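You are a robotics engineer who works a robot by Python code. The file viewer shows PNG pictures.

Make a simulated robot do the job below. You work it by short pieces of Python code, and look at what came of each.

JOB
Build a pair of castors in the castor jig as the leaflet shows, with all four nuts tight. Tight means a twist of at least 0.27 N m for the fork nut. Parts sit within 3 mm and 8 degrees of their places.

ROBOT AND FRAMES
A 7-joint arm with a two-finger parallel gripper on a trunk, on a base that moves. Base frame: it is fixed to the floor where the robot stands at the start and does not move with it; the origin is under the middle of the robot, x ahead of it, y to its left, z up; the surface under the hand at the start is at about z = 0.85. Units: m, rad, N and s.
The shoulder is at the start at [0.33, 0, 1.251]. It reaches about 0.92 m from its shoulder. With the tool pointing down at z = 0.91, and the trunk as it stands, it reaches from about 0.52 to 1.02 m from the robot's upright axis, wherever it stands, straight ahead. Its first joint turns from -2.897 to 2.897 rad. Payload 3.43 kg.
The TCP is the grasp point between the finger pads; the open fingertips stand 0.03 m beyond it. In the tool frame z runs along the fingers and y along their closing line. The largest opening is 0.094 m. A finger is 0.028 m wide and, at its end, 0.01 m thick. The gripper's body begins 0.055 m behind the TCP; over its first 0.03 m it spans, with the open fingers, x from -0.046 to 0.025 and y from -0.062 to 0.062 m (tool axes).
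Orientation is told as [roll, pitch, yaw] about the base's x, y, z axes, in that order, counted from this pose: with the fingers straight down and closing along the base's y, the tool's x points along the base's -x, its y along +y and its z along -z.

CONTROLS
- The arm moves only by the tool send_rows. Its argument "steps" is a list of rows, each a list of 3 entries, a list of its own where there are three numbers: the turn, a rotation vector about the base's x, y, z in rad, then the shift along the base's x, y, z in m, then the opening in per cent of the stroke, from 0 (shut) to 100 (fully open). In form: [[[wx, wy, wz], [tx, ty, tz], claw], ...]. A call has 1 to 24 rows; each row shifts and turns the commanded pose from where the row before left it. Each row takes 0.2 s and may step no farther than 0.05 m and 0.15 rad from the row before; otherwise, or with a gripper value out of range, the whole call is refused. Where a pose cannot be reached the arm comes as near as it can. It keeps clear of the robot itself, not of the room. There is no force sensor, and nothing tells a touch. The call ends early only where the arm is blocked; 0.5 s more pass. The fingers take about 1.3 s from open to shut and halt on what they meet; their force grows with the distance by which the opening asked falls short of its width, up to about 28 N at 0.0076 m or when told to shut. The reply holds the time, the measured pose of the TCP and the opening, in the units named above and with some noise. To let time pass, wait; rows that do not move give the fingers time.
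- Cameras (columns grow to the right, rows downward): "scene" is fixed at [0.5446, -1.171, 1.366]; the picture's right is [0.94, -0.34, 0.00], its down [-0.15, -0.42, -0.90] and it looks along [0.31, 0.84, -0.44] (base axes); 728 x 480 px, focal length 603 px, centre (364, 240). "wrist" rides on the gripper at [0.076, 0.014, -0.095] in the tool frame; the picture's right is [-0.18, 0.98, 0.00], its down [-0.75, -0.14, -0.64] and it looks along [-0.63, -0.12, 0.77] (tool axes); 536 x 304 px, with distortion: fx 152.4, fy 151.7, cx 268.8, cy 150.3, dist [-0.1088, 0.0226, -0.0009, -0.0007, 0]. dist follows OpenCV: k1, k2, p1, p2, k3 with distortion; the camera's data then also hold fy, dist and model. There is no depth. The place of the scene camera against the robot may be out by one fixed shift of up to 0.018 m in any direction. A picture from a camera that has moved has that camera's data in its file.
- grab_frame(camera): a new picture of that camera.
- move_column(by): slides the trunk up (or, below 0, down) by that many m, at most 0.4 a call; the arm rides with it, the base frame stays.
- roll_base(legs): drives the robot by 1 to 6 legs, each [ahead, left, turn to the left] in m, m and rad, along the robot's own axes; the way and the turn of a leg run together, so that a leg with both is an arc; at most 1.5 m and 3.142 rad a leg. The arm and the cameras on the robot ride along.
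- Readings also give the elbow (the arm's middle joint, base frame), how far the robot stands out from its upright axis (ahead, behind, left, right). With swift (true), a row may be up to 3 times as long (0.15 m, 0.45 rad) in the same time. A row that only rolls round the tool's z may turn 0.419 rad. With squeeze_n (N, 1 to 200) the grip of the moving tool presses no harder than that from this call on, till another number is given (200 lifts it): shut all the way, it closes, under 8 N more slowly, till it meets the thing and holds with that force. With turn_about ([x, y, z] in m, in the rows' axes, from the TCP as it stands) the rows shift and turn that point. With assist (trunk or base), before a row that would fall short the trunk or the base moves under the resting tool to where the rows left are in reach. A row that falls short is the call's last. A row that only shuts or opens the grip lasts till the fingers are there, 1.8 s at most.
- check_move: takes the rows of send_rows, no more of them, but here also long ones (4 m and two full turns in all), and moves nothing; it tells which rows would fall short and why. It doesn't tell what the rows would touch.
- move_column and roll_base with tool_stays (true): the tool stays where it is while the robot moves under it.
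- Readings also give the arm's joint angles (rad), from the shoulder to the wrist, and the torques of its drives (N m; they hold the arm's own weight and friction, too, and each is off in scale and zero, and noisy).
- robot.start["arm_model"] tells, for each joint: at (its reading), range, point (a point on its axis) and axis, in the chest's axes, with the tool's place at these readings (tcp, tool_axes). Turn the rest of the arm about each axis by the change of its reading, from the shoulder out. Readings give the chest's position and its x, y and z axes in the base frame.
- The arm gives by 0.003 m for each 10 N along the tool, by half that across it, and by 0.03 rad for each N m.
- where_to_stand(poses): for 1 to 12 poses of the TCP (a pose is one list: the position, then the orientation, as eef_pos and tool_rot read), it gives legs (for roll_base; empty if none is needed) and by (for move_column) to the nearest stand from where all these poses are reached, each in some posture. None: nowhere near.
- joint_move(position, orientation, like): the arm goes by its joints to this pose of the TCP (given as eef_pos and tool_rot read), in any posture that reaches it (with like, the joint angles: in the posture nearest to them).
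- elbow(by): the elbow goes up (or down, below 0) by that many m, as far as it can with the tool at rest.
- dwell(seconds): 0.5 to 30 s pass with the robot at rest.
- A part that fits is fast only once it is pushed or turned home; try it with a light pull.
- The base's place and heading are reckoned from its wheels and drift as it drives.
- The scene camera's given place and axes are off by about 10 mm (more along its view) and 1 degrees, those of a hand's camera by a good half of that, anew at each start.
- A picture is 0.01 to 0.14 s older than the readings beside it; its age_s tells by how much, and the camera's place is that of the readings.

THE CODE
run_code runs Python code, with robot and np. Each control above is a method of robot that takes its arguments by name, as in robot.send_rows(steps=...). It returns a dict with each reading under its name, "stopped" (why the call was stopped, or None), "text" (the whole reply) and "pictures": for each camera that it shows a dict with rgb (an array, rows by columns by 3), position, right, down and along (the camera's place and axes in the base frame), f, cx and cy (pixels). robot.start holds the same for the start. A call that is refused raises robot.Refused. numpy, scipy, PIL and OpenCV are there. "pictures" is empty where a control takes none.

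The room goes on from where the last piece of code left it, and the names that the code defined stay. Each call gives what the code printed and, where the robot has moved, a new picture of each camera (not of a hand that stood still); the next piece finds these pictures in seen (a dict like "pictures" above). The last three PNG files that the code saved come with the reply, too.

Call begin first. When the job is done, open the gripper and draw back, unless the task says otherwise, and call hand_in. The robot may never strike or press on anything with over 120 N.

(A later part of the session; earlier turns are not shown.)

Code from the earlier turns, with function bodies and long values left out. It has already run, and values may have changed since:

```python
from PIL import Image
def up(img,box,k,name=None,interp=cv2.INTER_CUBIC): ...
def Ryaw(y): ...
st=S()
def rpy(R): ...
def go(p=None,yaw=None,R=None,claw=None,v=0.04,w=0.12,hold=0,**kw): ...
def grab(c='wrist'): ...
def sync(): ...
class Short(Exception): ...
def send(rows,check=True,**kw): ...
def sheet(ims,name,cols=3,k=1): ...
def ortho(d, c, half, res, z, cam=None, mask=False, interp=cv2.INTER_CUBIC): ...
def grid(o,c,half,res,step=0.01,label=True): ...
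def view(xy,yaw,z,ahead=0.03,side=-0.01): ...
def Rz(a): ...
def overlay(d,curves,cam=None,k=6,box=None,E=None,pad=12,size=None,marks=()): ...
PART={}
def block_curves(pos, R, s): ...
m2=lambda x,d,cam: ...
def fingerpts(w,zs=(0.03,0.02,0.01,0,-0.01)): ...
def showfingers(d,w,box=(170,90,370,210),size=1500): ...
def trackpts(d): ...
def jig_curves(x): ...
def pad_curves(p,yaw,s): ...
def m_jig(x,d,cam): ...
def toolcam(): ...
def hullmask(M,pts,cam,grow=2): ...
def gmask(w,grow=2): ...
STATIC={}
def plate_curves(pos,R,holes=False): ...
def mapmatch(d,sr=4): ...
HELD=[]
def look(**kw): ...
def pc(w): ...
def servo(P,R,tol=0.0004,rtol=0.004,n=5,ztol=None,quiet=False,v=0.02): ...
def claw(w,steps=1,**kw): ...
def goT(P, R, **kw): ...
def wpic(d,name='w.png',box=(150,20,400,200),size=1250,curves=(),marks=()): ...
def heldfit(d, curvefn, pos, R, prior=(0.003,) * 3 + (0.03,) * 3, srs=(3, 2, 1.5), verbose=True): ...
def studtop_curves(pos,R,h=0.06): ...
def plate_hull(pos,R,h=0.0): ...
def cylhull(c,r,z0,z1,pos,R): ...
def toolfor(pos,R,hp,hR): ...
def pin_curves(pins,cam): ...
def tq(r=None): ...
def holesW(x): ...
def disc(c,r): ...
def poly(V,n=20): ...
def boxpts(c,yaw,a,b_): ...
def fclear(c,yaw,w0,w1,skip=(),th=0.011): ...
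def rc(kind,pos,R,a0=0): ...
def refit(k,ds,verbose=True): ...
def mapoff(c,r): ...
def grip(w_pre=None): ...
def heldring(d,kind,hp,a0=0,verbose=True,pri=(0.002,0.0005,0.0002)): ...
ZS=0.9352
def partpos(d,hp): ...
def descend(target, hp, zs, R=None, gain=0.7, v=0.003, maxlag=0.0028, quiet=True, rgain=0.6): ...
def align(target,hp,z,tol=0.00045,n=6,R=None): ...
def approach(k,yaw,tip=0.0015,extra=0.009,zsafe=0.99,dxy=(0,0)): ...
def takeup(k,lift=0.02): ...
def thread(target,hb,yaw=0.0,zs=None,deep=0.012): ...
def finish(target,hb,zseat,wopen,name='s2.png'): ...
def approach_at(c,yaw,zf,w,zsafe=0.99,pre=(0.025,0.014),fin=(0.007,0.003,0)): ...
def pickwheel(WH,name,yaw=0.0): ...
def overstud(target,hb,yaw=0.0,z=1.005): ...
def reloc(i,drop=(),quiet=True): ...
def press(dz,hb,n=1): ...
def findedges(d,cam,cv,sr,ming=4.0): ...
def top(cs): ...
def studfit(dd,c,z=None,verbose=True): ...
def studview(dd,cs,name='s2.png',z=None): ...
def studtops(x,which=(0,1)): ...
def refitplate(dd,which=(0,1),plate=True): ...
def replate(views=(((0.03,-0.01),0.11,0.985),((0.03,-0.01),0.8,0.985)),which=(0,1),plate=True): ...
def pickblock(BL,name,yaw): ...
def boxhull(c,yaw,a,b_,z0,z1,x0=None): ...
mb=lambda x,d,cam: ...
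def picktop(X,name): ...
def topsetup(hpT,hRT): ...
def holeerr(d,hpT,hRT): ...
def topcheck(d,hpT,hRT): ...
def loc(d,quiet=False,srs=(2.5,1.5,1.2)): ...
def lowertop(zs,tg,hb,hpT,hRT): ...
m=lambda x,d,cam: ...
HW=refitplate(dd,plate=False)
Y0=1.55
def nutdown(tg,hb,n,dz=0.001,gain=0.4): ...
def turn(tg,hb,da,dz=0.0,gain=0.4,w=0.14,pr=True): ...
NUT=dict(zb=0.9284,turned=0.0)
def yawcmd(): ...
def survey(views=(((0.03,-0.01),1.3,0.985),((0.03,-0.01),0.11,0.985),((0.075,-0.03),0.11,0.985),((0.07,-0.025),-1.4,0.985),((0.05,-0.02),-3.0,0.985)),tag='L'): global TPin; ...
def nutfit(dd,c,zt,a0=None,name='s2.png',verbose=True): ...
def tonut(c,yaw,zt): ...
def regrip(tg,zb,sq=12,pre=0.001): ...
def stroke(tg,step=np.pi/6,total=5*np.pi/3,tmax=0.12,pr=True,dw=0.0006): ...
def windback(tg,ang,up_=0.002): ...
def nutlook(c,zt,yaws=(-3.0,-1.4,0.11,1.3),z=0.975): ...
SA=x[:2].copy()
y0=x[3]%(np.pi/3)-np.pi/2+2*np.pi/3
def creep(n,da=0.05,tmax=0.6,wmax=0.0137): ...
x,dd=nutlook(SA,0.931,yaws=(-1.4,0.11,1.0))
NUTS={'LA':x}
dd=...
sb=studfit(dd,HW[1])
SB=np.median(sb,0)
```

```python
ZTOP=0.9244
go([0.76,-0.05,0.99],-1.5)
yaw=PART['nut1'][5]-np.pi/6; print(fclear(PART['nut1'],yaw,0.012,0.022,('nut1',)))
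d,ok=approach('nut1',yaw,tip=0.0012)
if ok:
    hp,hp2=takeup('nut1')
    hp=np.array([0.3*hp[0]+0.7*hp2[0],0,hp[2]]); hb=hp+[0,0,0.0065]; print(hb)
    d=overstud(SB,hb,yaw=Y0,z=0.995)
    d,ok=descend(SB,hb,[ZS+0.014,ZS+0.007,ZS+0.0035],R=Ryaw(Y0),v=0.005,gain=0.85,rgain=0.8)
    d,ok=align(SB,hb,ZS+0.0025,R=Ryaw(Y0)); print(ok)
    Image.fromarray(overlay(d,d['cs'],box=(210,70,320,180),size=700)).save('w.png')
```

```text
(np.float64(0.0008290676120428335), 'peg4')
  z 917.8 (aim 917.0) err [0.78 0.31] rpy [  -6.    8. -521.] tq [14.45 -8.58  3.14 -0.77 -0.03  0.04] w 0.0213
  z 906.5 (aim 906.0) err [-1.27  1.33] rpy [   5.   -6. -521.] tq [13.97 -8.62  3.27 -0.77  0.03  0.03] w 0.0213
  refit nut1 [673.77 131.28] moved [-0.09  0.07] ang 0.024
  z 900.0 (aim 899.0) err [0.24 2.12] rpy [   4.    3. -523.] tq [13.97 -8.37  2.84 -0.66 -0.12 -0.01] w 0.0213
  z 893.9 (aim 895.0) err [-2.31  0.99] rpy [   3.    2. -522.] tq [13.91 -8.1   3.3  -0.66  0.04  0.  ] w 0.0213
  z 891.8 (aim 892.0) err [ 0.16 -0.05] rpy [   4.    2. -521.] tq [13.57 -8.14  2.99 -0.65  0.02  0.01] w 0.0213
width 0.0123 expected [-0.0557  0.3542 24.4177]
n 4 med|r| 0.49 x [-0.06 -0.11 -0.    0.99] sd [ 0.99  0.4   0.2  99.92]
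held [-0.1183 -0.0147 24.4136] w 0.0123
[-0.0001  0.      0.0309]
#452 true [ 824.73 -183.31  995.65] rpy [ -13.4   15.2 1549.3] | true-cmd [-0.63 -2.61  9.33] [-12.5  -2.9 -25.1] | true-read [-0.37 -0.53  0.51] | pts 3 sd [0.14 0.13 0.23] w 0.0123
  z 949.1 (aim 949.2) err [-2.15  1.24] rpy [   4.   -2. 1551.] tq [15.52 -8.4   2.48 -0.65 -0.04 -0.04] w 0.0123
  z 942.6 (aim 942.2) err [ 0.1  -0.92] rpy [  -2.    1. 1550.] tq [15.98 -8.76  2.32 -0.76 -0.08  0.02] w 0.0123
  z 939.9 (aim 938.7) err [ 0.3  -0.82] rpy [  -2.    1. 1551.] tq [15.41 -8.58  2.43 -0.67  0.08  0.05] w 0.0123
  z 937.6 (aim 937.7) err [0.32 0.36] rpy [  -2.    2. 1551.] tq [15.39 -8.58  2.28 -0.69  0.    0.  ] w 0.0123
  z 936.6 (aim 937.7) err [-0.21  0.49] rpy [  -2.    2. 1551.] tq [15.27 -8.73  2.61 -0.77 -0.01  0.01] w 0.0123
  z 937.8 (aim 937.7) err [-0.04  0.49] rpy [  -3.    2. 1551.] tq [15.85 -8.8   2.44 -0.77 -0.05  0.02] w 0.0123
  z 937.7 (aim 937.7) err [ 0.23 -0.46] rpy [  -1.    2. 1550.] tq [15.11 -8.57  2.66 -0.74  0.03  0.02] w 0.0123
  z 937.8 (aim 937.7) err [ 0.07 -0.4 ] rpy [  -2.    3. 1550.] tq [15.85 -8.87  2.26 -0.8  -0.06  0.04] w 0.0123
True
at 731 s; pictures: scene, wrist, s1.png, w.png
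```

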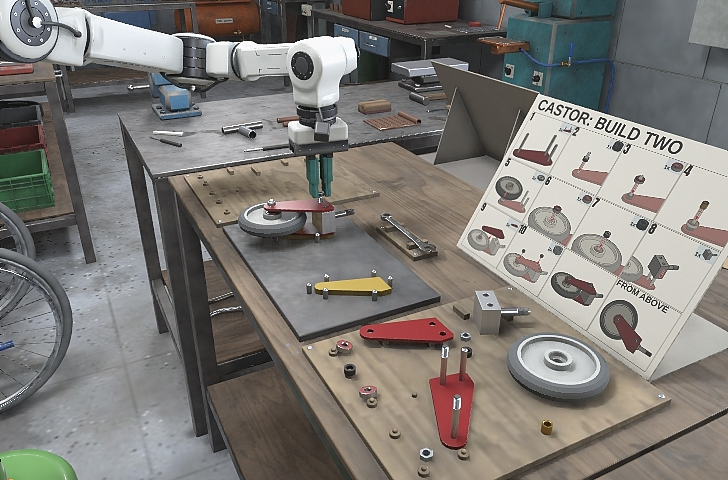

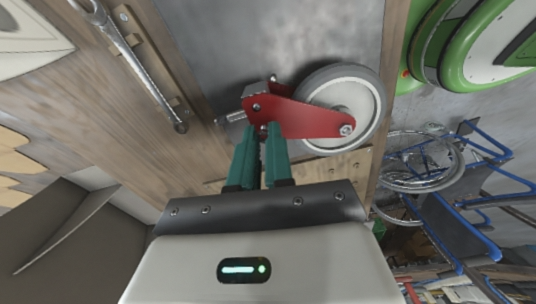

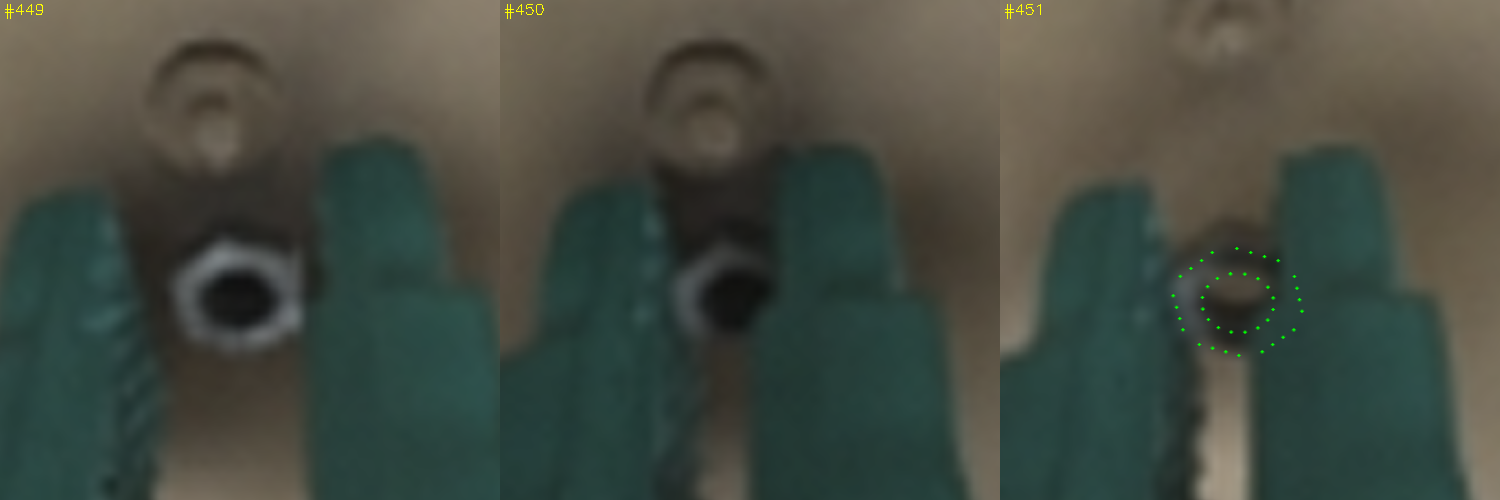

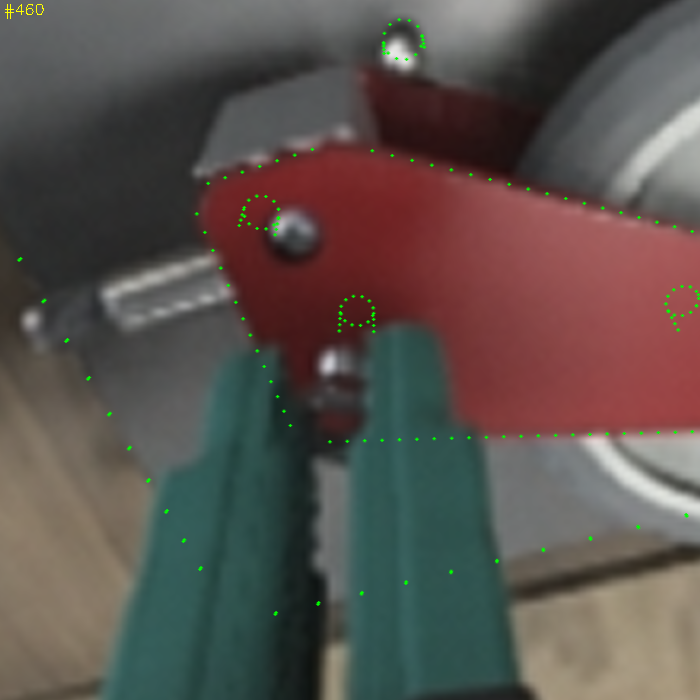

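```python
def startnut(tg,hb):
    d,ok=descend(tg,hb,[0.935,0.933,0.931],gain=0.5,v=0.001,maxlag=0.002)
    if not ok: return False
    d=nutdown(tg,hb,3,gain=0.2)
    if partpos(d,hb)[2]<0.9288 or partpos(d,hb)[2]>0.9312: print('odd height'); return False
    return True
if startnut(SB,hb):
    NUT=dict(zb=partpos(st.log[-1],hb)[2],turned=0.0,w=st.log[-1]['read']['gripper_width'])
    STATIC.pop('topinL',None)
    a,hit=stroke(SB); print(NUT)
```

```text
z 935.7 (aim 935.0) err [0.14 0.09] rpy [  -2.    2. 1550.] tq [15.39 -8.54  2.83 -0.69  0.07  0.  ] w 0.0123
  z 932.2 (aim 933.0) err [-0.94  0.42] rpy [  -3.    0. 1551.] tq [14.63 -8.52  2.9  -0.95  0.18 -0.02] w 0.0123
  z 932.2 (aim 931.0) err [-0.73  0.14] rpy [  -3.    0. 1551.] tq [14.92 -8.46  3.18 -1.    0.28  0.03] w 0.0123
  z 930.91 true-cmd 10.61 err [-0.01  0.34] tq [14.84 -9.1   3.12 -0.82  0.63  0.04]
  z 929.44 true-cmd 10.14 err [-0.13  0.74] tq [14.87 -8.28  3.25 -0.93  0.52 -0.04]
  z 929.31 true-cmd 11.01 err [-0.03  0.74] tq [13.77 -7.85  2.98 -0.99  0.64  0.03]
  yaw 1.031 lag -0.020 z 929.80 true-cmd 10.69 err [-1.37 -0.13] tq [14.67 -7.8   2.44 -0.88  0.67 -0.01] w 0.0123
  yaw 0.514 lag -0.014 z 930.15 true-cmd 11.14 err [ 0.25 -0.2 ] tq [14.51 -7.82  2.3  -0.91  0.54  0.03] w 0.0123
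  yaw -0.008 lag -0.012 z 929.72 true-cmd 10.82 err [ 0.66 -0.03] tq [13.97 -7.45  3.09 -1.04  0.13  0.01] w 0.0123
  yaw -0.540 lag -0.020 z 929.69 true-cmd 10.89 err [0.94 0.05] tq [14.27 -7.42  2.35 -1.18  0.26  0.05] w 0.0123
  yaw -1.066 lag -0.023 z 929.72 true-cmd 11.02 err [ 0.36 -0.24] tq [14.45 -7.62  2.91 -1.26  0.23  0.02] w 0.0123
  yaw -1.592 lag -0.025 z 929.60 true-cmd 11.00 err [ 0.48 -0.16] tq [14.67 -8.11  1.42 -0.84  0.55  0.05] w 0.0123
  yaw -2.116 lag -0.025 z 928.93 true-cmd 10.44 err [ 0.17 -0.54] tq [15.31 -8.74  1.87 -0.99  0.61  0.  ] w 0.0123
  yaw -2.626 lag -0.011 z 929.08 true-cmd 10.69 err [ 1.67 -1.4 ] tq [15.49 -8.85  1.65 -0.82  0.59  0.01] w 0.0123
  yaw 3.135 lag -0.010 z 929.23 true-cmd 10.95 err [ 0.63 -0.7 ] tq [14.45 -8.38  2.2  -1.3   0.01  0.01] w 0.0123
  yaw 2.600 lag -0.021 z 928.58 true-cmd 10.40 err [-1.31 -0.73] tq [14.97 -8.07  2.27 -1.28  0.16  0.01] w 0.0123
{'zb': np.float64(0.9282636551333706), 'turned': 5.235987755982989, 'w': 0.0123}
at 747 s; pictures: scene, wrist
```

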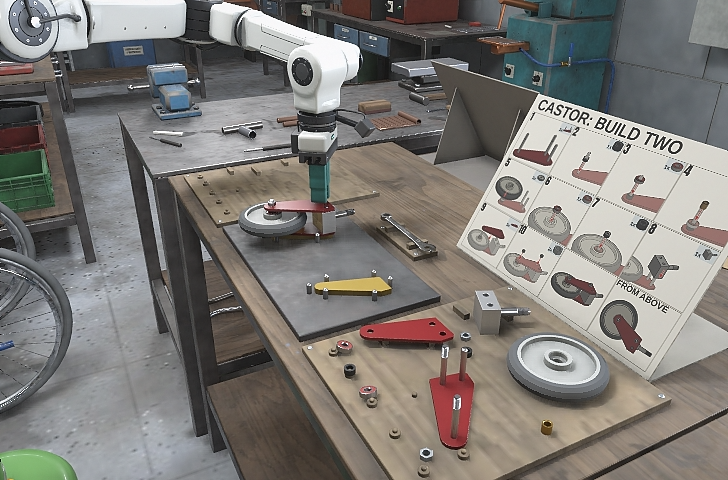

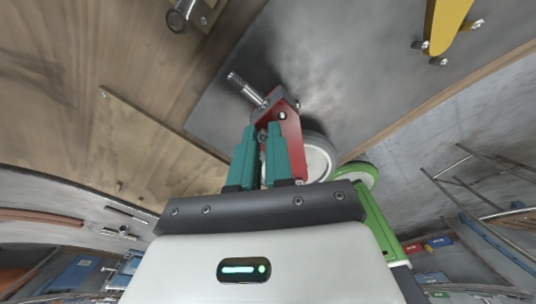

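```python
ZTOP=0.9250
d=windback(SB,a)
for k in range(4):
    regrip(SB,NUT['zb'],sq=12); a,hit=stroke(SB,step=np.pi/3 if NUT['turned']<17 else np.pi/9,tmax=0.09,dw=0.0004); print(NUT)
    if hit: break
    d=windback(SB,a)
up(grab('scene')['rgb'],(290,170,350,230),12,'s3.png');
```

```text
z 929.4 (aim 929.1) err [-0.64  0.8 ] rpy [   1.    2. 1547.] tq [15.76 -8.82  2.7  -0.76 -0.08  0.05] w 0.0261
  z 928.9 (aim 929.1) err [0.91 0.44] rpy [   3.    1. 1546.] tq [15.1  -8.44  2.46 -0.67  0.09  0.05] w 0.0261
  z 928.9 (aim 929.1) err [-0.2  -0.01] rpy [   2.    2. 1545.] tq [15.92 -8.73  2.45 -0.79 -0.07  0.04] w 0.0261
  grip w 0.0126 tip z 929.25 tq [14.7  -7.67  2.11 -0.45  0.06  0.03]
  yaw 0.513 lag -0.014 z 929.46 true-cmd 12.65 err [1.52 0.24] tq [14.88 -7.73  2.09 -0.74  0.57  0.01] w 0.0125
  yaw -0.544 lag -0.024 z 927.71 true-cmd 11.11 err [ 0.64 -0.13] tq [14.56 -7.38  2.85 -1.04  0.22  0.01] w 0.0125
  yaw -1.587 lag -0.020 z 928.36 true-cmd 11.96 err [-0.41 -0.36] tq [15.15 -7.82  2.6  -1.1  -0.22  0.05] w 0.0125
  yaw -2.638 lag -0.023 z 927.89 true-cmd 11.70 err [ 1.78 -0.59] tq [15.88 -8.99  1.46 -0.75  0.39  0.  ] w 0.0125
  yaw 2.596 lag -0.026 z 927.90 true-cmd 11.93 err [ 1.36 -0.23] tq [15.   -9.17  1.56 -0.86  0.52 -0.02] w 0.0125
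{'zb': np.float64(0.9272219884667038), 'turned': 10.471975511965978, 'w': 0.0126}
  z 928.0 (aim 928.0) err [0.52 0.46] rpy [  -3.   -3. 1546.] tq [14.94 -8.22  3.07 -0.68  0.06  0.03] w 0.0264
  z 927.8 (aim 928.0) err [-0.62  0.1 ] rpy [  -3.   -2. 1547.] tq [15.48 -8.61  2.94 -0.79 -0.07  0.02] w 0.0264
  z 928.1 (aim 928.0) err [-0.26  0.04] rpy [  -3.   -2. 1546.] tq [15.53 -8.26  3.24 -0.74 -0.01  0.01] w 0.0264
  grip w 0.0127 tip z 927.71 tq [14.75 -8.42  2.77 -0.56  0.14  0.05]
  yaw 0.509 lag -0.018 z 927.88 true-cmd 12.60 err [-0.05  1.41] tq [15.32 -7.42  3.   -0.88 -0.49  0.02] w 0.0126
  yaw -0.545 lag -0.025 z 927.63 true-cmd 12.56 err [0.36 0.24] tq [15.22 -8.29  2.43 -0.95  0.37  0.02] w 0.0126
  yaw -1.590 lag -0.023 z 927.87 true-cmd 13.01 err [-0.11  0.41] tq [16.16 -8.68  1.23 -0.65  0.25  0.  ] w 0.0126
  yaw -2.630 lag -0.015 z 927.10 true-cmd 12.45 err [ 0.11 -0.04] tq [15.93 -8.76  1.   -0.54  0.3   0.01] w 0.0126
  yaw 2.598 lag -0.023 z 926.75 true-cmd 12.31 err [-0.04  0.01] tq [15.97 -8.71  0.39 -0.54  0.15  0.04] w 0.0126
{'zb': np.float64(0.926180321800037), 'turned': 15.70796326794897, 'w': 0.0127}
  z 926.7 (aim 927.0) err [-0.66  0.44] rpy [   1.   -3. 1544.] tq [15.11 -8.3   2.77 -0.7   0.04  0.03] w 0.0266
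  z 926.4 (aim 927.0) err [-0.47  0.11] rpy [   1.   -3. 1544.] tq [15.4  -8.48  3.19 -0.73  0.    0.03] w 0.0266
  grip w 0.0125 tip z 926.67 tq [14.25 -7.46  2.58 -0.44  0.01  0.02]
  yaw 0.503 lag -0.025 z 927.37 true-cmd 13.97 err [ 0.48 -0.73] tq [15.34 -9.34  2.99 -0.75  0.37  0.  ] w 0.0124
  yaw -0.545 lag -0.025 z 925.85 true-cmd 12.66 err [ 0.83 -0.68] tq [15.96 -9.43  2.3  -1.16  0.52  0.  ] w 0.0124
  yaw -1.599 lag -0.032 z 926.27 true-cmd 13.08 err [0.74 0.09] tq [14.73 -8.74  2.48 -1.3   0.1   0.02] w 0.0124
  yaw -2.634 lag -0.020 z 926.36 true-cmd 13.38 err [ 0.59 -1.56] tq [16.19 -9.38  2.01 -1.    0.26  0.03] w 0.0124
  yaw 2.604 lag -0.017 z 925.81 true-cmd 13.03 err [-0.23 -0.97] tq [15.21 -7.82  2.79 -1.25 -0.1   0.01] w 0.0124
{'zb': np.float64(0.9251386551333701), 'turned': 20.94395102393195, 'w': 0.0124}
  z 926.6 (aim 926.8) err [0.19 0.05] rpy [  -1.   -1. 1542.] tq [14.84 -8.2   3.36 -0.71  0.05  0.05] w 0.0256
  grip w 0.0125 tip z 925.89 tq [14.98 -8.28  2.96 -0.55  0.13  0.02]
  yaw 1.199 lag -0.026 z 926.23 true-cmd 14.29 err [0.43 0.57] tq [14.15 -7.42  2.86 -0.46  0.2   0.04] w 0.0124
  yaw 0.848 lag -0.029 z 926.67 true-cmd 14.80 err [2.37 0.16] tq [15.5  -7.99  2.36 -0.61  0.06  0.  ] w 0.0124
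  yaw 0.508 lag -0.020 z 926.02 true-cmd 14.22 err [1.36 0.8 ] tq [15.69 -8.22  2.27 -0.66 -0.18  0.03] w 0.0124
  yaw 0.160 lag -0.019 z 925.85 true-cmd 14.13 err [1.32 0.49] tq [15.49 -7.74  2.76 -0.82 -0.47  0.04] w 0.0124
  yaw -0.191 lag -0.020 z 925.43 true-cmd 13.71 err [1.35 0.99] tq [16.16 -8.64  3.09 -0.91 -0.25  0.06] w 0.0124
  yaw -0.545 lag -0.025 z 925.47 true-cmd 13.75 err [0.12 1.43] tq [16.04 -8.55  1.49 -0.63  0.02  0.04] w 0.0124
  yaw -0.892 lag -0.023 z 925.37 true-cmd 13.65 err [0.21 1.17] tq [15.81 -8.27  2.05 -0.61 -0.08  0.01] w 0.0124
  yaw -1.248 lag -0.030 z 925.48 true-cmd 13.75 err [ 0.99 -0.07] tq [16.06 -9.77  1.8  -0.73  0.09  0.05] w 0.0124
  yaw -1.594 lag -0.027 z 925.65 true-cmd 13.92 err [ 0.68 -0.25] tq [16.   -8.77  2.   -0.87  0.36  0.03] w 0.0124
  yaw -1.941 lag -0.024 z 925.43 true-cmd 13.70 err [ 0.48 -0.63] tq [16.2  -8.33  1.18 -0.62 -0.18  0.06] w 0.0124
  yaw -2.292 lag -0.027 z 925.20 true-cmd 13.48 err [ 0.41 -0.85] tq [15.61 -8.88  0.99 -0.66  0.27  0.11] w 0.0124
  TORQUE 0.11 after 3.839724354387525
{'zb': np.float64(0.9243747662444811), 'turned': 24.783675378319472, 'w': 0.0125}
at 849 s; pictures: scene, wrist, s3.png
```

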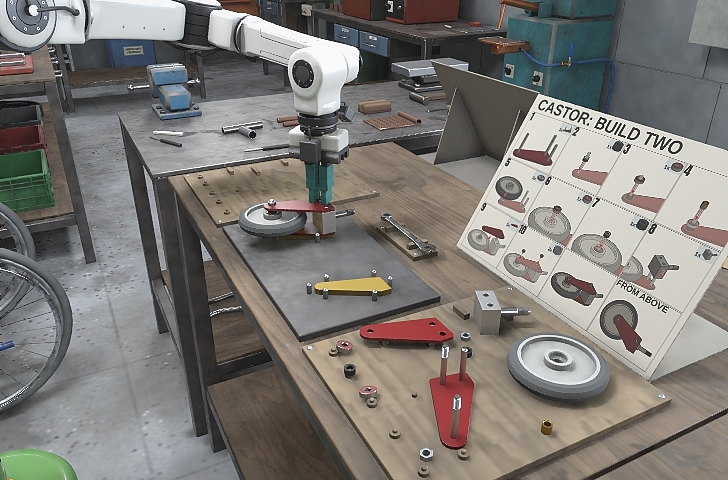

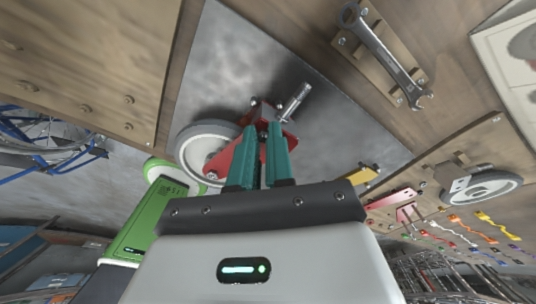

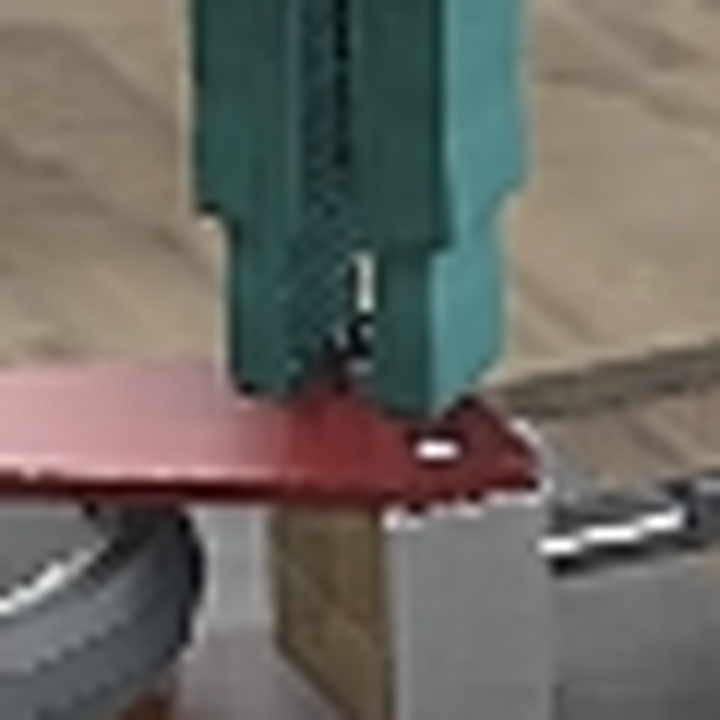

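```python
claw(0.0,1,squeeze_n=200); o=creep(8,wmax=0.0127); look(quiet=True)
x,dd=nutlook(SB,0.931,yaws=(-1.4,0.11,1.0)); NUTS['LB']=x
go([0.87,-0.24,0.99],0.11,claw=100); n4=len(st.log)
for p,y in [([0.975,-0.215,0.96],0.11),([0.98,-0.27,0.95],0.11),([0.965,-0.25,0.96],-1.46),([0.96,-0.19,0.96],-1.46),([0.955,-0.22,0.96],1.2)]:
    try: goT(p,Ryaw(y),hold=2); look()
    except Short as e: print(e)
sheet([d['pic']['rgb'] for d in st.log[n4:]],'s1.png')
```

```text
cmd -2.315 read -2.345 tq7 0.11 w 0.0120 tq [16.31 -8.64  0.99 -0.58  0.18]
  cmd -2.365 read -2.393 tq7 0.10 w 0.0120 tq [16.31 -8.71  0.87 -0.54  0.13]
  cmd -2.415 read -2.443 tq7 0.12 w 0.0120 tq [16.46 -8.71  0.81 -0.48  0.07]
  cmd -2.465 read -2.490 tq7 0.13 w 0.0120 tq [17.   -9.41  1.07 -0.58  0.06]
  cmd -2.515 read -2.541 tq7 0.12 w 0.0120 tq [16.39 -8.99  1.25 -0.8  -0.48]
  cmd -2.565 read -2.591 tq7 0.15 w 0.0120 tq [17.23 -9.24  1.05 -0.57 -0.09]
  cmd -2.615 read -2.642 tq7 0.13 w 0.0120 tq [17.03 -8.92  0.26 -0.48 -0.13]
  cmd -2.665 read -2.698 tq7 0.03 w 0.0120 tq [17.45 -9.17  0.69 -0.41 -0.23]
nut xy [ 826.86 -184.24] top z 930.85 flat angle 0.986 score 0.18 sd [ 0.08  0.06  0.31 25.54  0.04]
#536 true [ 976.27 -212.81  958.65] rpy [  7.1  -0.2 110.8] | true-cmd [ 0.68 -0.57 13.85] [  2.2   7.1 -25.9] | true-read [ 0.43  0.49 -0.18] | pts 11 sd [0.13 0.24 0.12] w 0.0941
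#537 true [ 980.85 -269.92  951.28] rpy [ -0.8   2.6 110. ] | true-cmd [ 1.52 -0.49 15.13] [  1.1   9.5 -26. ] | true-read [ 0.15 -0.4  -0.23] | pts 8 sd [0.12 0.25 0.14] w 0.0941
#538 true [ 964.15 -253.13  958.73] rpy [   10.5     3.5 -1461.4] | true-cmd [ 0.67 -3.62 13.86] [  5.8  -0.4 -27.4] | true-read [-0.2  -0.33  0.17] | pts 5 sd [0.21 0.23 0.32] w 0.0941
#539 true [ 959.44 -191.2   959.41] rpy [    0.5    -0.7 -1459.4] | true-cmd [ 0.1  -4.82 13.27] [  5.1  -1.  -26.8] | true-read [ 0.34 -0.48  0.34] | pts 2 sd [0.21 0.2  0.35] w 0.0941
#540 true [ 955.58 -219.46  958.67] rpy [  -3.5   12.5 1196.9] | true-cmd [ 0.68 -4.28 11.93] [ -7.8   0.1 -29.9] | true-read [-0.09 -0.73 -0.06] | pts 3 sd [0.19 0.21 0.3 ] w 0.0941
at 880 s; pictures: scene, wrist, s2.png, s1.png
```

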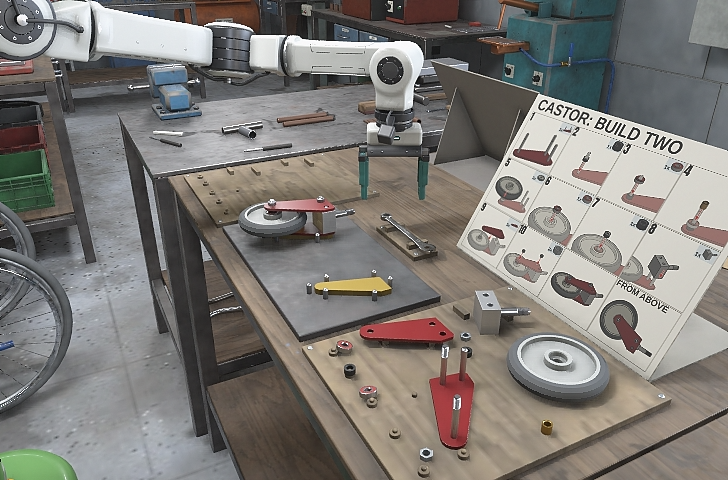

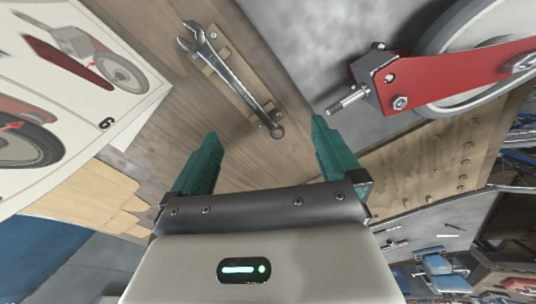

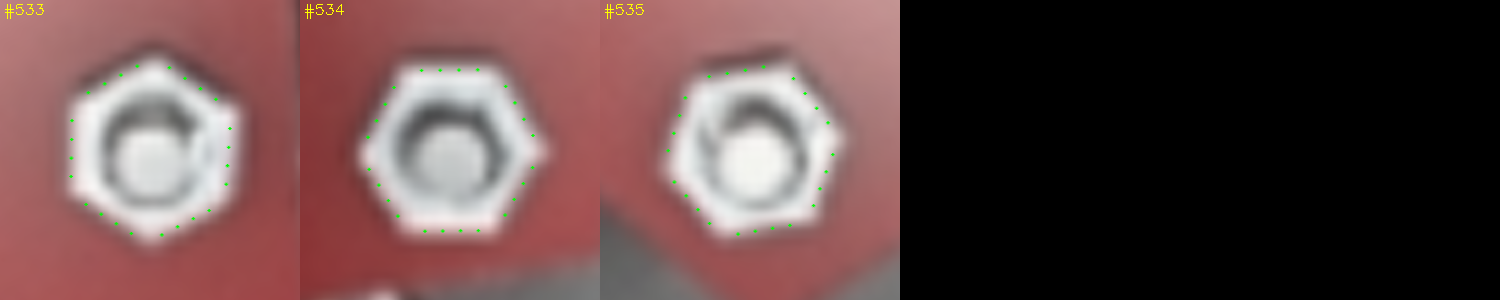

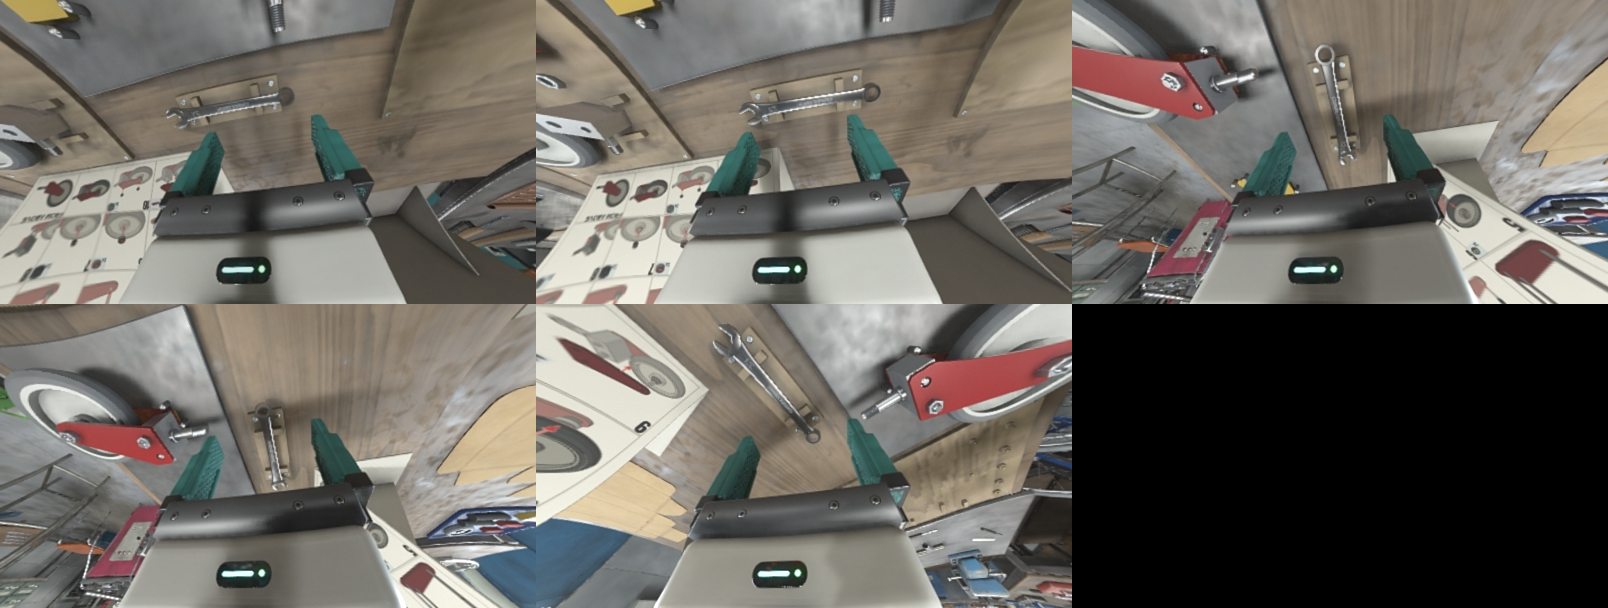

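```python
dsSp=st.log[n4:]
go([0.87,-0.2,0.99],0.9)
x=NUTS['LB']; SB=x[:2].copy(); ZTOP=0.9252
y0=x[3]%(np.pi/3)-np.pi/2+2*np.pi/3
tonut(SB,y0+0.005,0.927); regrip(SB,0.9244,sq=200,pre=0.0005)
def creep(n,da=0.05,tmax=0.6,wmax=0.0137,pr=True):
    out=[]
    for i in range(n):
        r=send([[[0,0,-da],[0,0,0],st.claw]],check=False); t7=r['joint torques'][6]
        out.append((yawcmd(),r['tool_rot'][2],t7,r['gripper_width']))
        if pr: print('  cmd %.3f read %.3f tq7 %.2f w %.4f tq %s'%(*out[-1],tq()[1:6]))
        if abs(t7)>tmax or r['gripper_width']>wmax: break
    return np.array(out)
o=creep(30,da=0.08,wmax=0.0128); look()
c=(0.968,-0.262); half=(0.035,0.10); res=0.000135
sheet([grid(ortho(d,c,half,res,0.875),c,half,res) for d in [dsSp[1],dsSp[2],dsSp[4]]],'s1.png',cols=1)
```

```text
z 940.9 (aim 942.0) err [ 0.7  -0.31] rpy [   1.   -1. 1511.] tq [15.41 -8.5   2.63 -0.68  0.06 -0.02] w 0.0257
  z 933.9 (aim 932.0) err [1.31 0.59] rpy [  -0.   -1. 1512.] tq [15.6  -8.7   2.37 -0.7   0.07  0.01] w 0.0257
  z 925.3 (aim 927.0) err [ 0.45 -0.87] rpy [   0.   -1. 1512.] tq [15.07 -8.48  2.83 -0.68  0.05 -0.01] w 0.0257
  z 927.0 (aim 927.0) err [-0.44 -0.39] rpy [  -1.   -0. 1513.] tq [15.17 -8.43  2.98 -0.7  -0.02 -0.01] w 0.0257
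  grip w 0.012 tip z 927.09 tq [15.69 -8.86  2.49 -0.63  0.13  0.01]
  cmd 1.465 read 1.436 tq7 0.15 w 0.0120 tq [15.46 -7.66  2.62 -0.86 -0.45]
  cmd 1.385 read 1.354 tq7 0.11 w 0.0120 tq [16.55 -8.88  2.29 -0.73 -0.06]
  cmd 1.305 read 1.278 tq7 0.17 w 0.0120 tq [16.69 -9.18  2.23 -0.71  0.03]
  cmd 1.225 read 1.200 tq7 0.17 w 0.0120 tq [16.62 -9.53  1.93 -0.65  0.08]
  cmd 1.145 read 1.118 tq7 0.18 w 0.0120 tq [16.16 -8.51  2.05 -0.5   0.13]
  cmd 1.065 read 1.043 tq7 0.19 w 0.0120 tq [16.05 -8.57  1.24 -0.3  -0.05]
  cmd 0.985 read 0.959 tq7 0.19 w 0.0120 tq [15.45 -8.25  0.72  0.07  0.1 ]
  cmd 0.905 read 0.877 tq7 0.20 w 0.0120 tq [15.71 -8.67  1.18 -0.27 -0.13]
  cmd 0.825 read 0.800 tq7 0.21 w 0.0120 tq [15.89 -7.12  1.82 -0.26 -0.69]
  cmd 0.745 read 0.725 tq7 0.22 w 0.0120 tq [15.86 -7.07  1.79 -0.42 -0.66]
  cmd 0.665 read 0.640 tq7 0.24 w 0.0126 tq [15.96 -7.2   1.72 -0.32 -0.7 ]
  cmd 0.585 read 0.563 tq7 0.27 w 0.0126 tq [16.5  -7.9   2.04 -0.43 -0.67]
  cmd 0.505 read 0.484 tq7 0.26 w 0.0126 tq [16.34 -7.99  2.03 -0.78 -0.83]
  cmd 0.425 read 0.404 tq7 0.24 w 0.0127 tq [15.64 -7.93  2.49 -0.75 -0.5 ]
  cmd 0.345 read 0.323 tq7 0.26 w 0.0127 tq [15.56 -7.91  2.56 -0.81 -0.49]
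  cmd 0.265 read 0.240 tq7 0.20 w 0.0127 tq [15.56 -8.04  1.97 -0.63 -0.83]
  cmd 0.185 read 0.163 tq7 0.26 w 0.0125 tq [15.53 -7.96  2.13 -0.91 -0.68]
  cmd 0.105 read 0.086 tq7 0.28 w 0.0126 tq [16.38 -7.63  1.59 -0.59 -0.94]
  cmd 0.025 read -0.001 tq7 0.24 w 0.0131 tq [16.5  -7.92  1.5  -0.24 -0.62]
#547 true [ 827.12 -184.78  956.9 ] rpy [-4.  -0.5  5. ] | true-cmd [ 0.89 -5.52 12.47] [ -4.3   7.3 -19.5] | true-read [-0.04  0.29 -0.46] | pts 19 sd [0.12 0.14 0.08] w 0.0131
at 900 s; pictures: scene, wrist, s1.png
```

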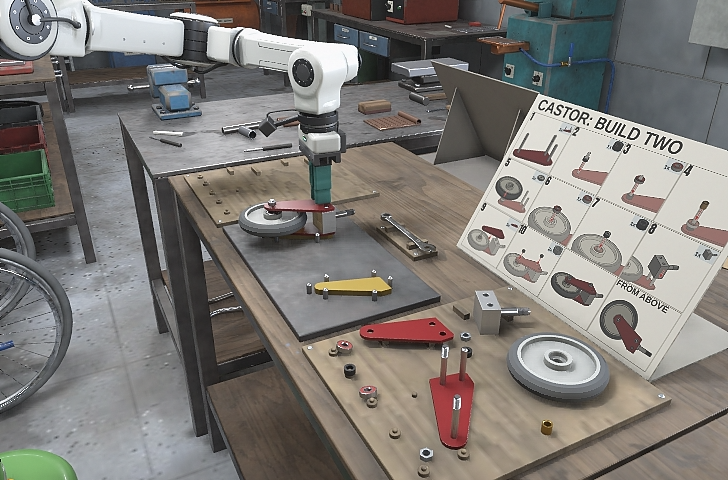

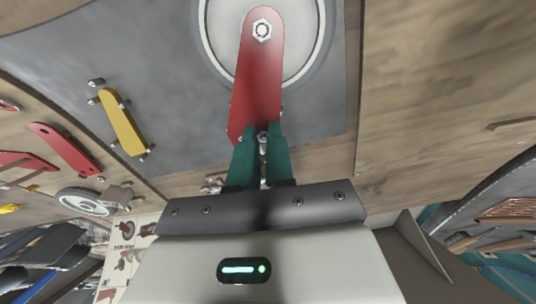

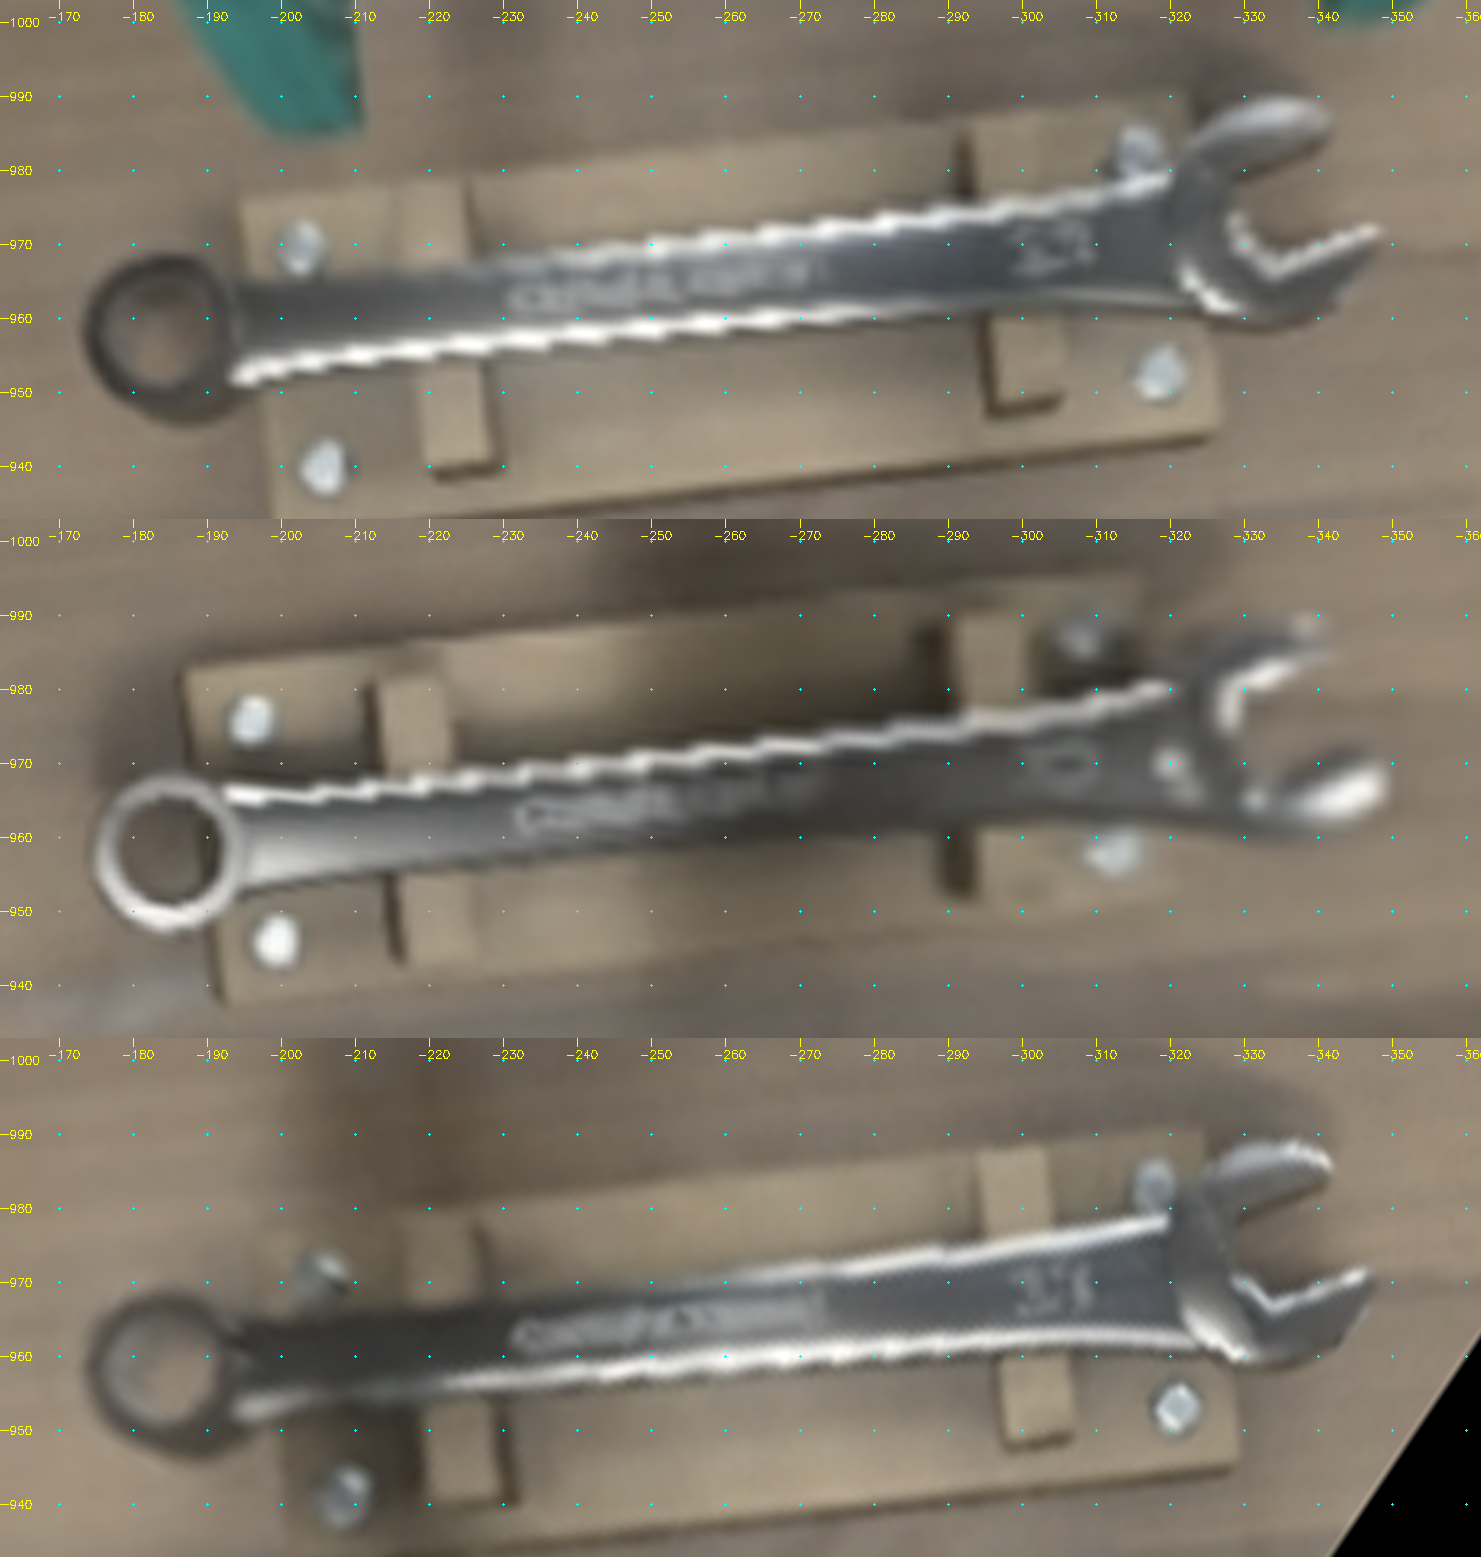

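```python
x,dd=nutlook(SB,0.931,yaws=(-1.4,0.11,1.0)); NUTS['LB']=x
go([0.9,-0.2,0.99],0.5,claw=100); n5=len(st.log)
for p,y in [([0.975,-0.15,0.935],0.9),([1.0,-0.19,0.925],0.11),([0.975,-0.22,0.925],-0.7),([0.955,-0.21,0.92],-1.46),([0.95,-0.25,0.92],-1.46),([0.94,-0.19,0.97],-2.4)]:
    try: goT(p,Ryaw(y),hold=2); look()
    except Short as e: print(e)
sheet([d['pic']['rgb'] for d in st.log[n5:]],'s1.png')
dsSp=dsSp+st.log[n5:]
c=(0.958,-0.195); half=(0.02,0.026); res=0.00013
sheet([grid(ortho(d,c,half,res,0.877),c,half,res) for d in dsSp],'s3.png',cols=4)
```

```text
nut xy [ 826.82 -184.45] top z 930.71 flat angle 0.752 score 0.19 sd [ 0.07  0.06  0.31 25.74  0.04]
#551 true [ 975.16 -152.98  933.14] rpy [  1.3  21.9 901.4] | true-cmd [ 1.12 -7.63 11.03] [ -9.1  12.3 -29.1] | true-read [0.85 0.24 0.01] | pts 6 sd [0.18 0.35 0.34] w 0.0939
#552 true [ 998.22 -187.26  925.6 ] rpy [  7.9  -2.9 107.5] | true-cmd [-0.66 -4.89 11.63] [ -0.9  10.4 -31.5] | true-read [ 0.08 -0.29 -0.34] | pts 10 sd [0.1  0.23 0.18] w 0.0939
#553 true [ 976.55 -220.48  924.86] rpy [  11.     0.1 -699.5] | true-cmd [ 0.89 -5.36 11.49] [  7.7   3.6 -30.9] | true-read [-0.51  0.4   0.15] | pts 7 sd [0.11 0.18 0.25] w 0.0939
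#554 true [ 955.09 -210.13  919.99] rpy [    7.4     2.9 -1458.1] | true-cmd [ 0.99 -5.5  11.48] [ 11.5  -3.4 -29. ] | true-read [0.48 0.13 0.26] | pts 2 sd [0.2  0.16 0.37] w 0.0939
#555 true [ 951.15 -248.94  920.07] rpy [   -5.2     1.  -1455.2] | true-cmd [ 2.13 -4.44 11.54] [ 11.8   1.9 -24.3] | true-read [-0.17 -0.15  0.89] | pts 6 sd [0.17 0.19 0.29] w 0.0939
#556 true [ 937.26 -190.65  969.31] rpy [   12.6     1.2 -2406.5] | true-cmd [-0.61 -5.08 10.85] [  3.4  -7.7 -30.7] | true-read [ 0.94 -0.27 -0.11] | pts 7 sd [0.23 0.23 0.31] w 0.0939
at 924 s; pictures: scene, wrist, s2.png, s1.png, s3.png
```

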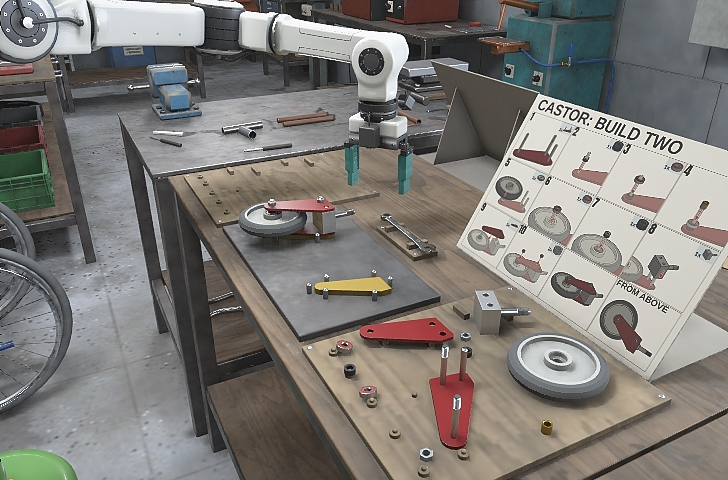

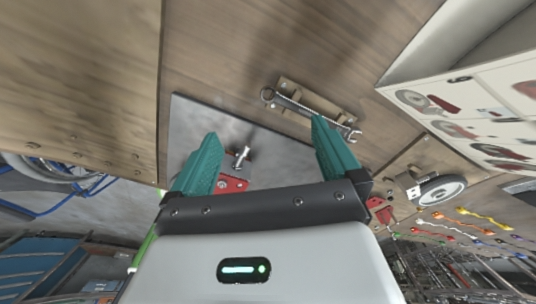

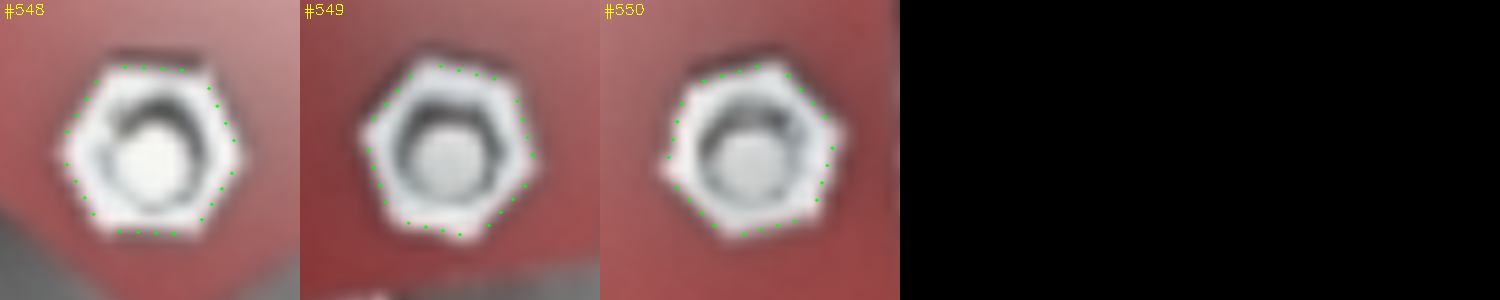

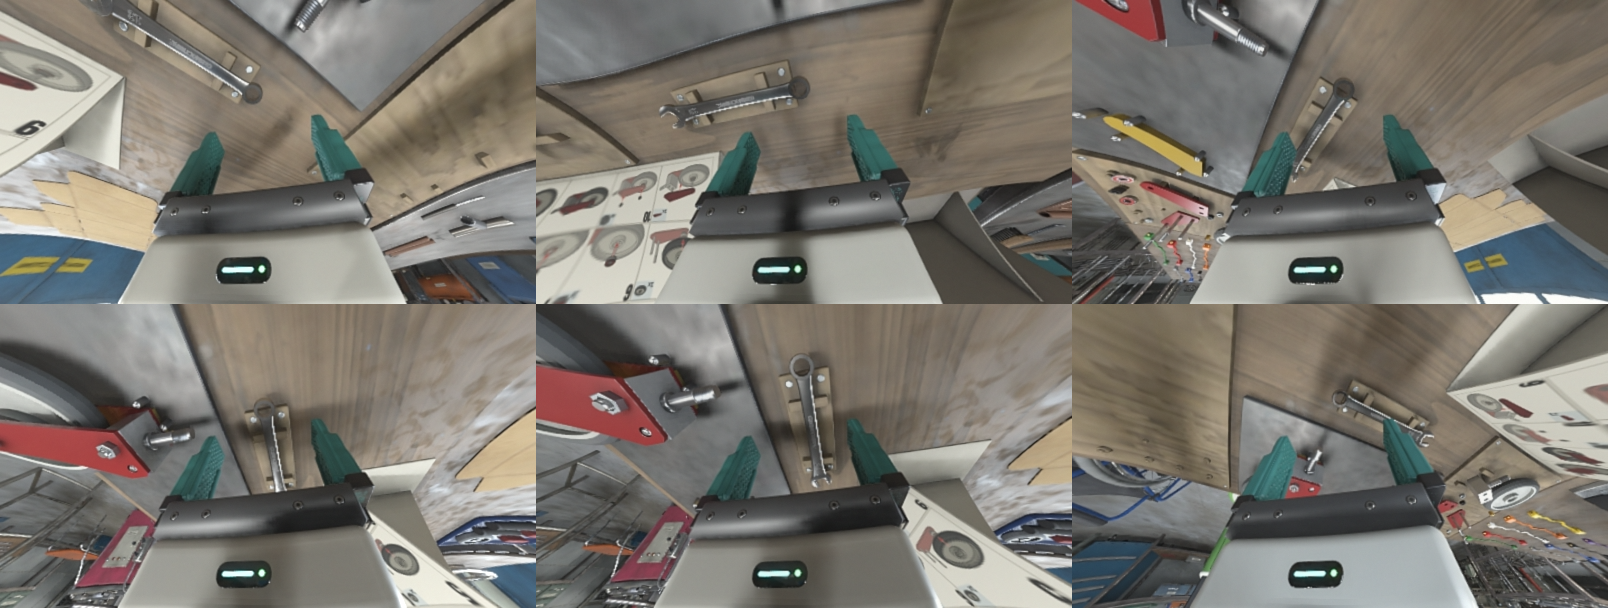

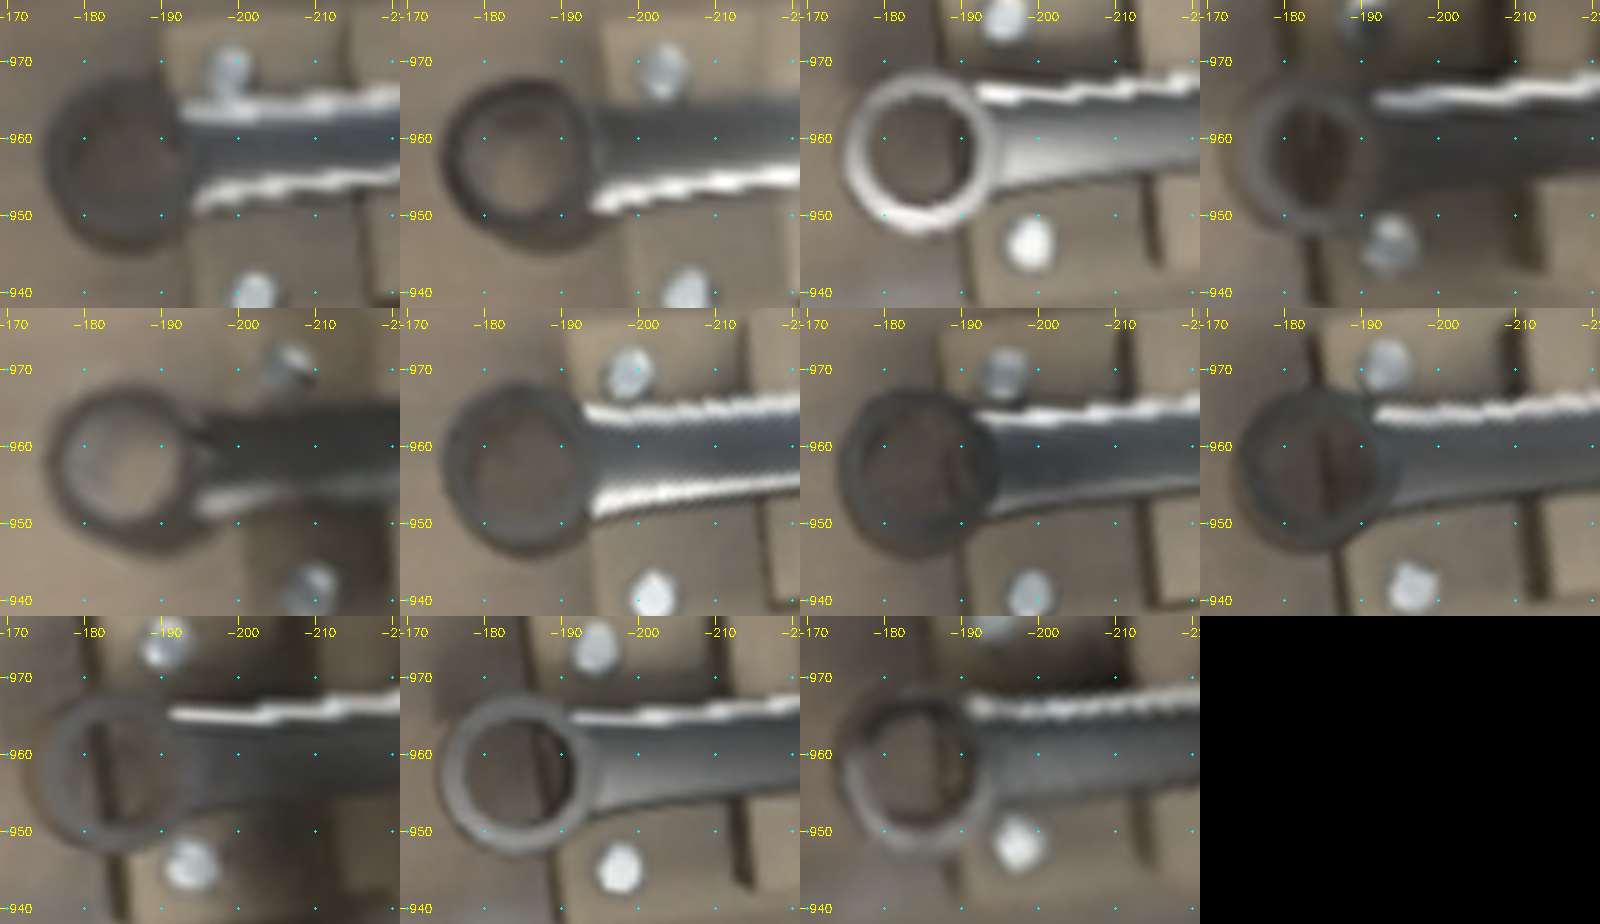

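```python
import time, inspect
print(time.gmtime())
print(st['p'], rpy(st['R']), st['claw'])
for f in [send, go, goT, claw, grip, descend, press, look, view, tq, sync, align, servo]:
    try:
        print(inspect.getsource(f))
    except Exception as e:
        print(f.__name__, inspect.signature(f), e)
```

```text
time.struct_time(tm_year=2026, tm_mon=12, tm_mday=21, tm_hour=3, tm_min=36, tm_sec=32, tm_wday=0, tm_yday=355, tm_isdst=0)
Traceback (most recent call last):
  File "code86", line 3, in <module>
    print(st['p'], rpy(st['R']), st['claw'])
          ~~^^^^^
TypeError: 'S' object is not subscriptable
at 924 s; pictures: none, as the robot has not moved
```

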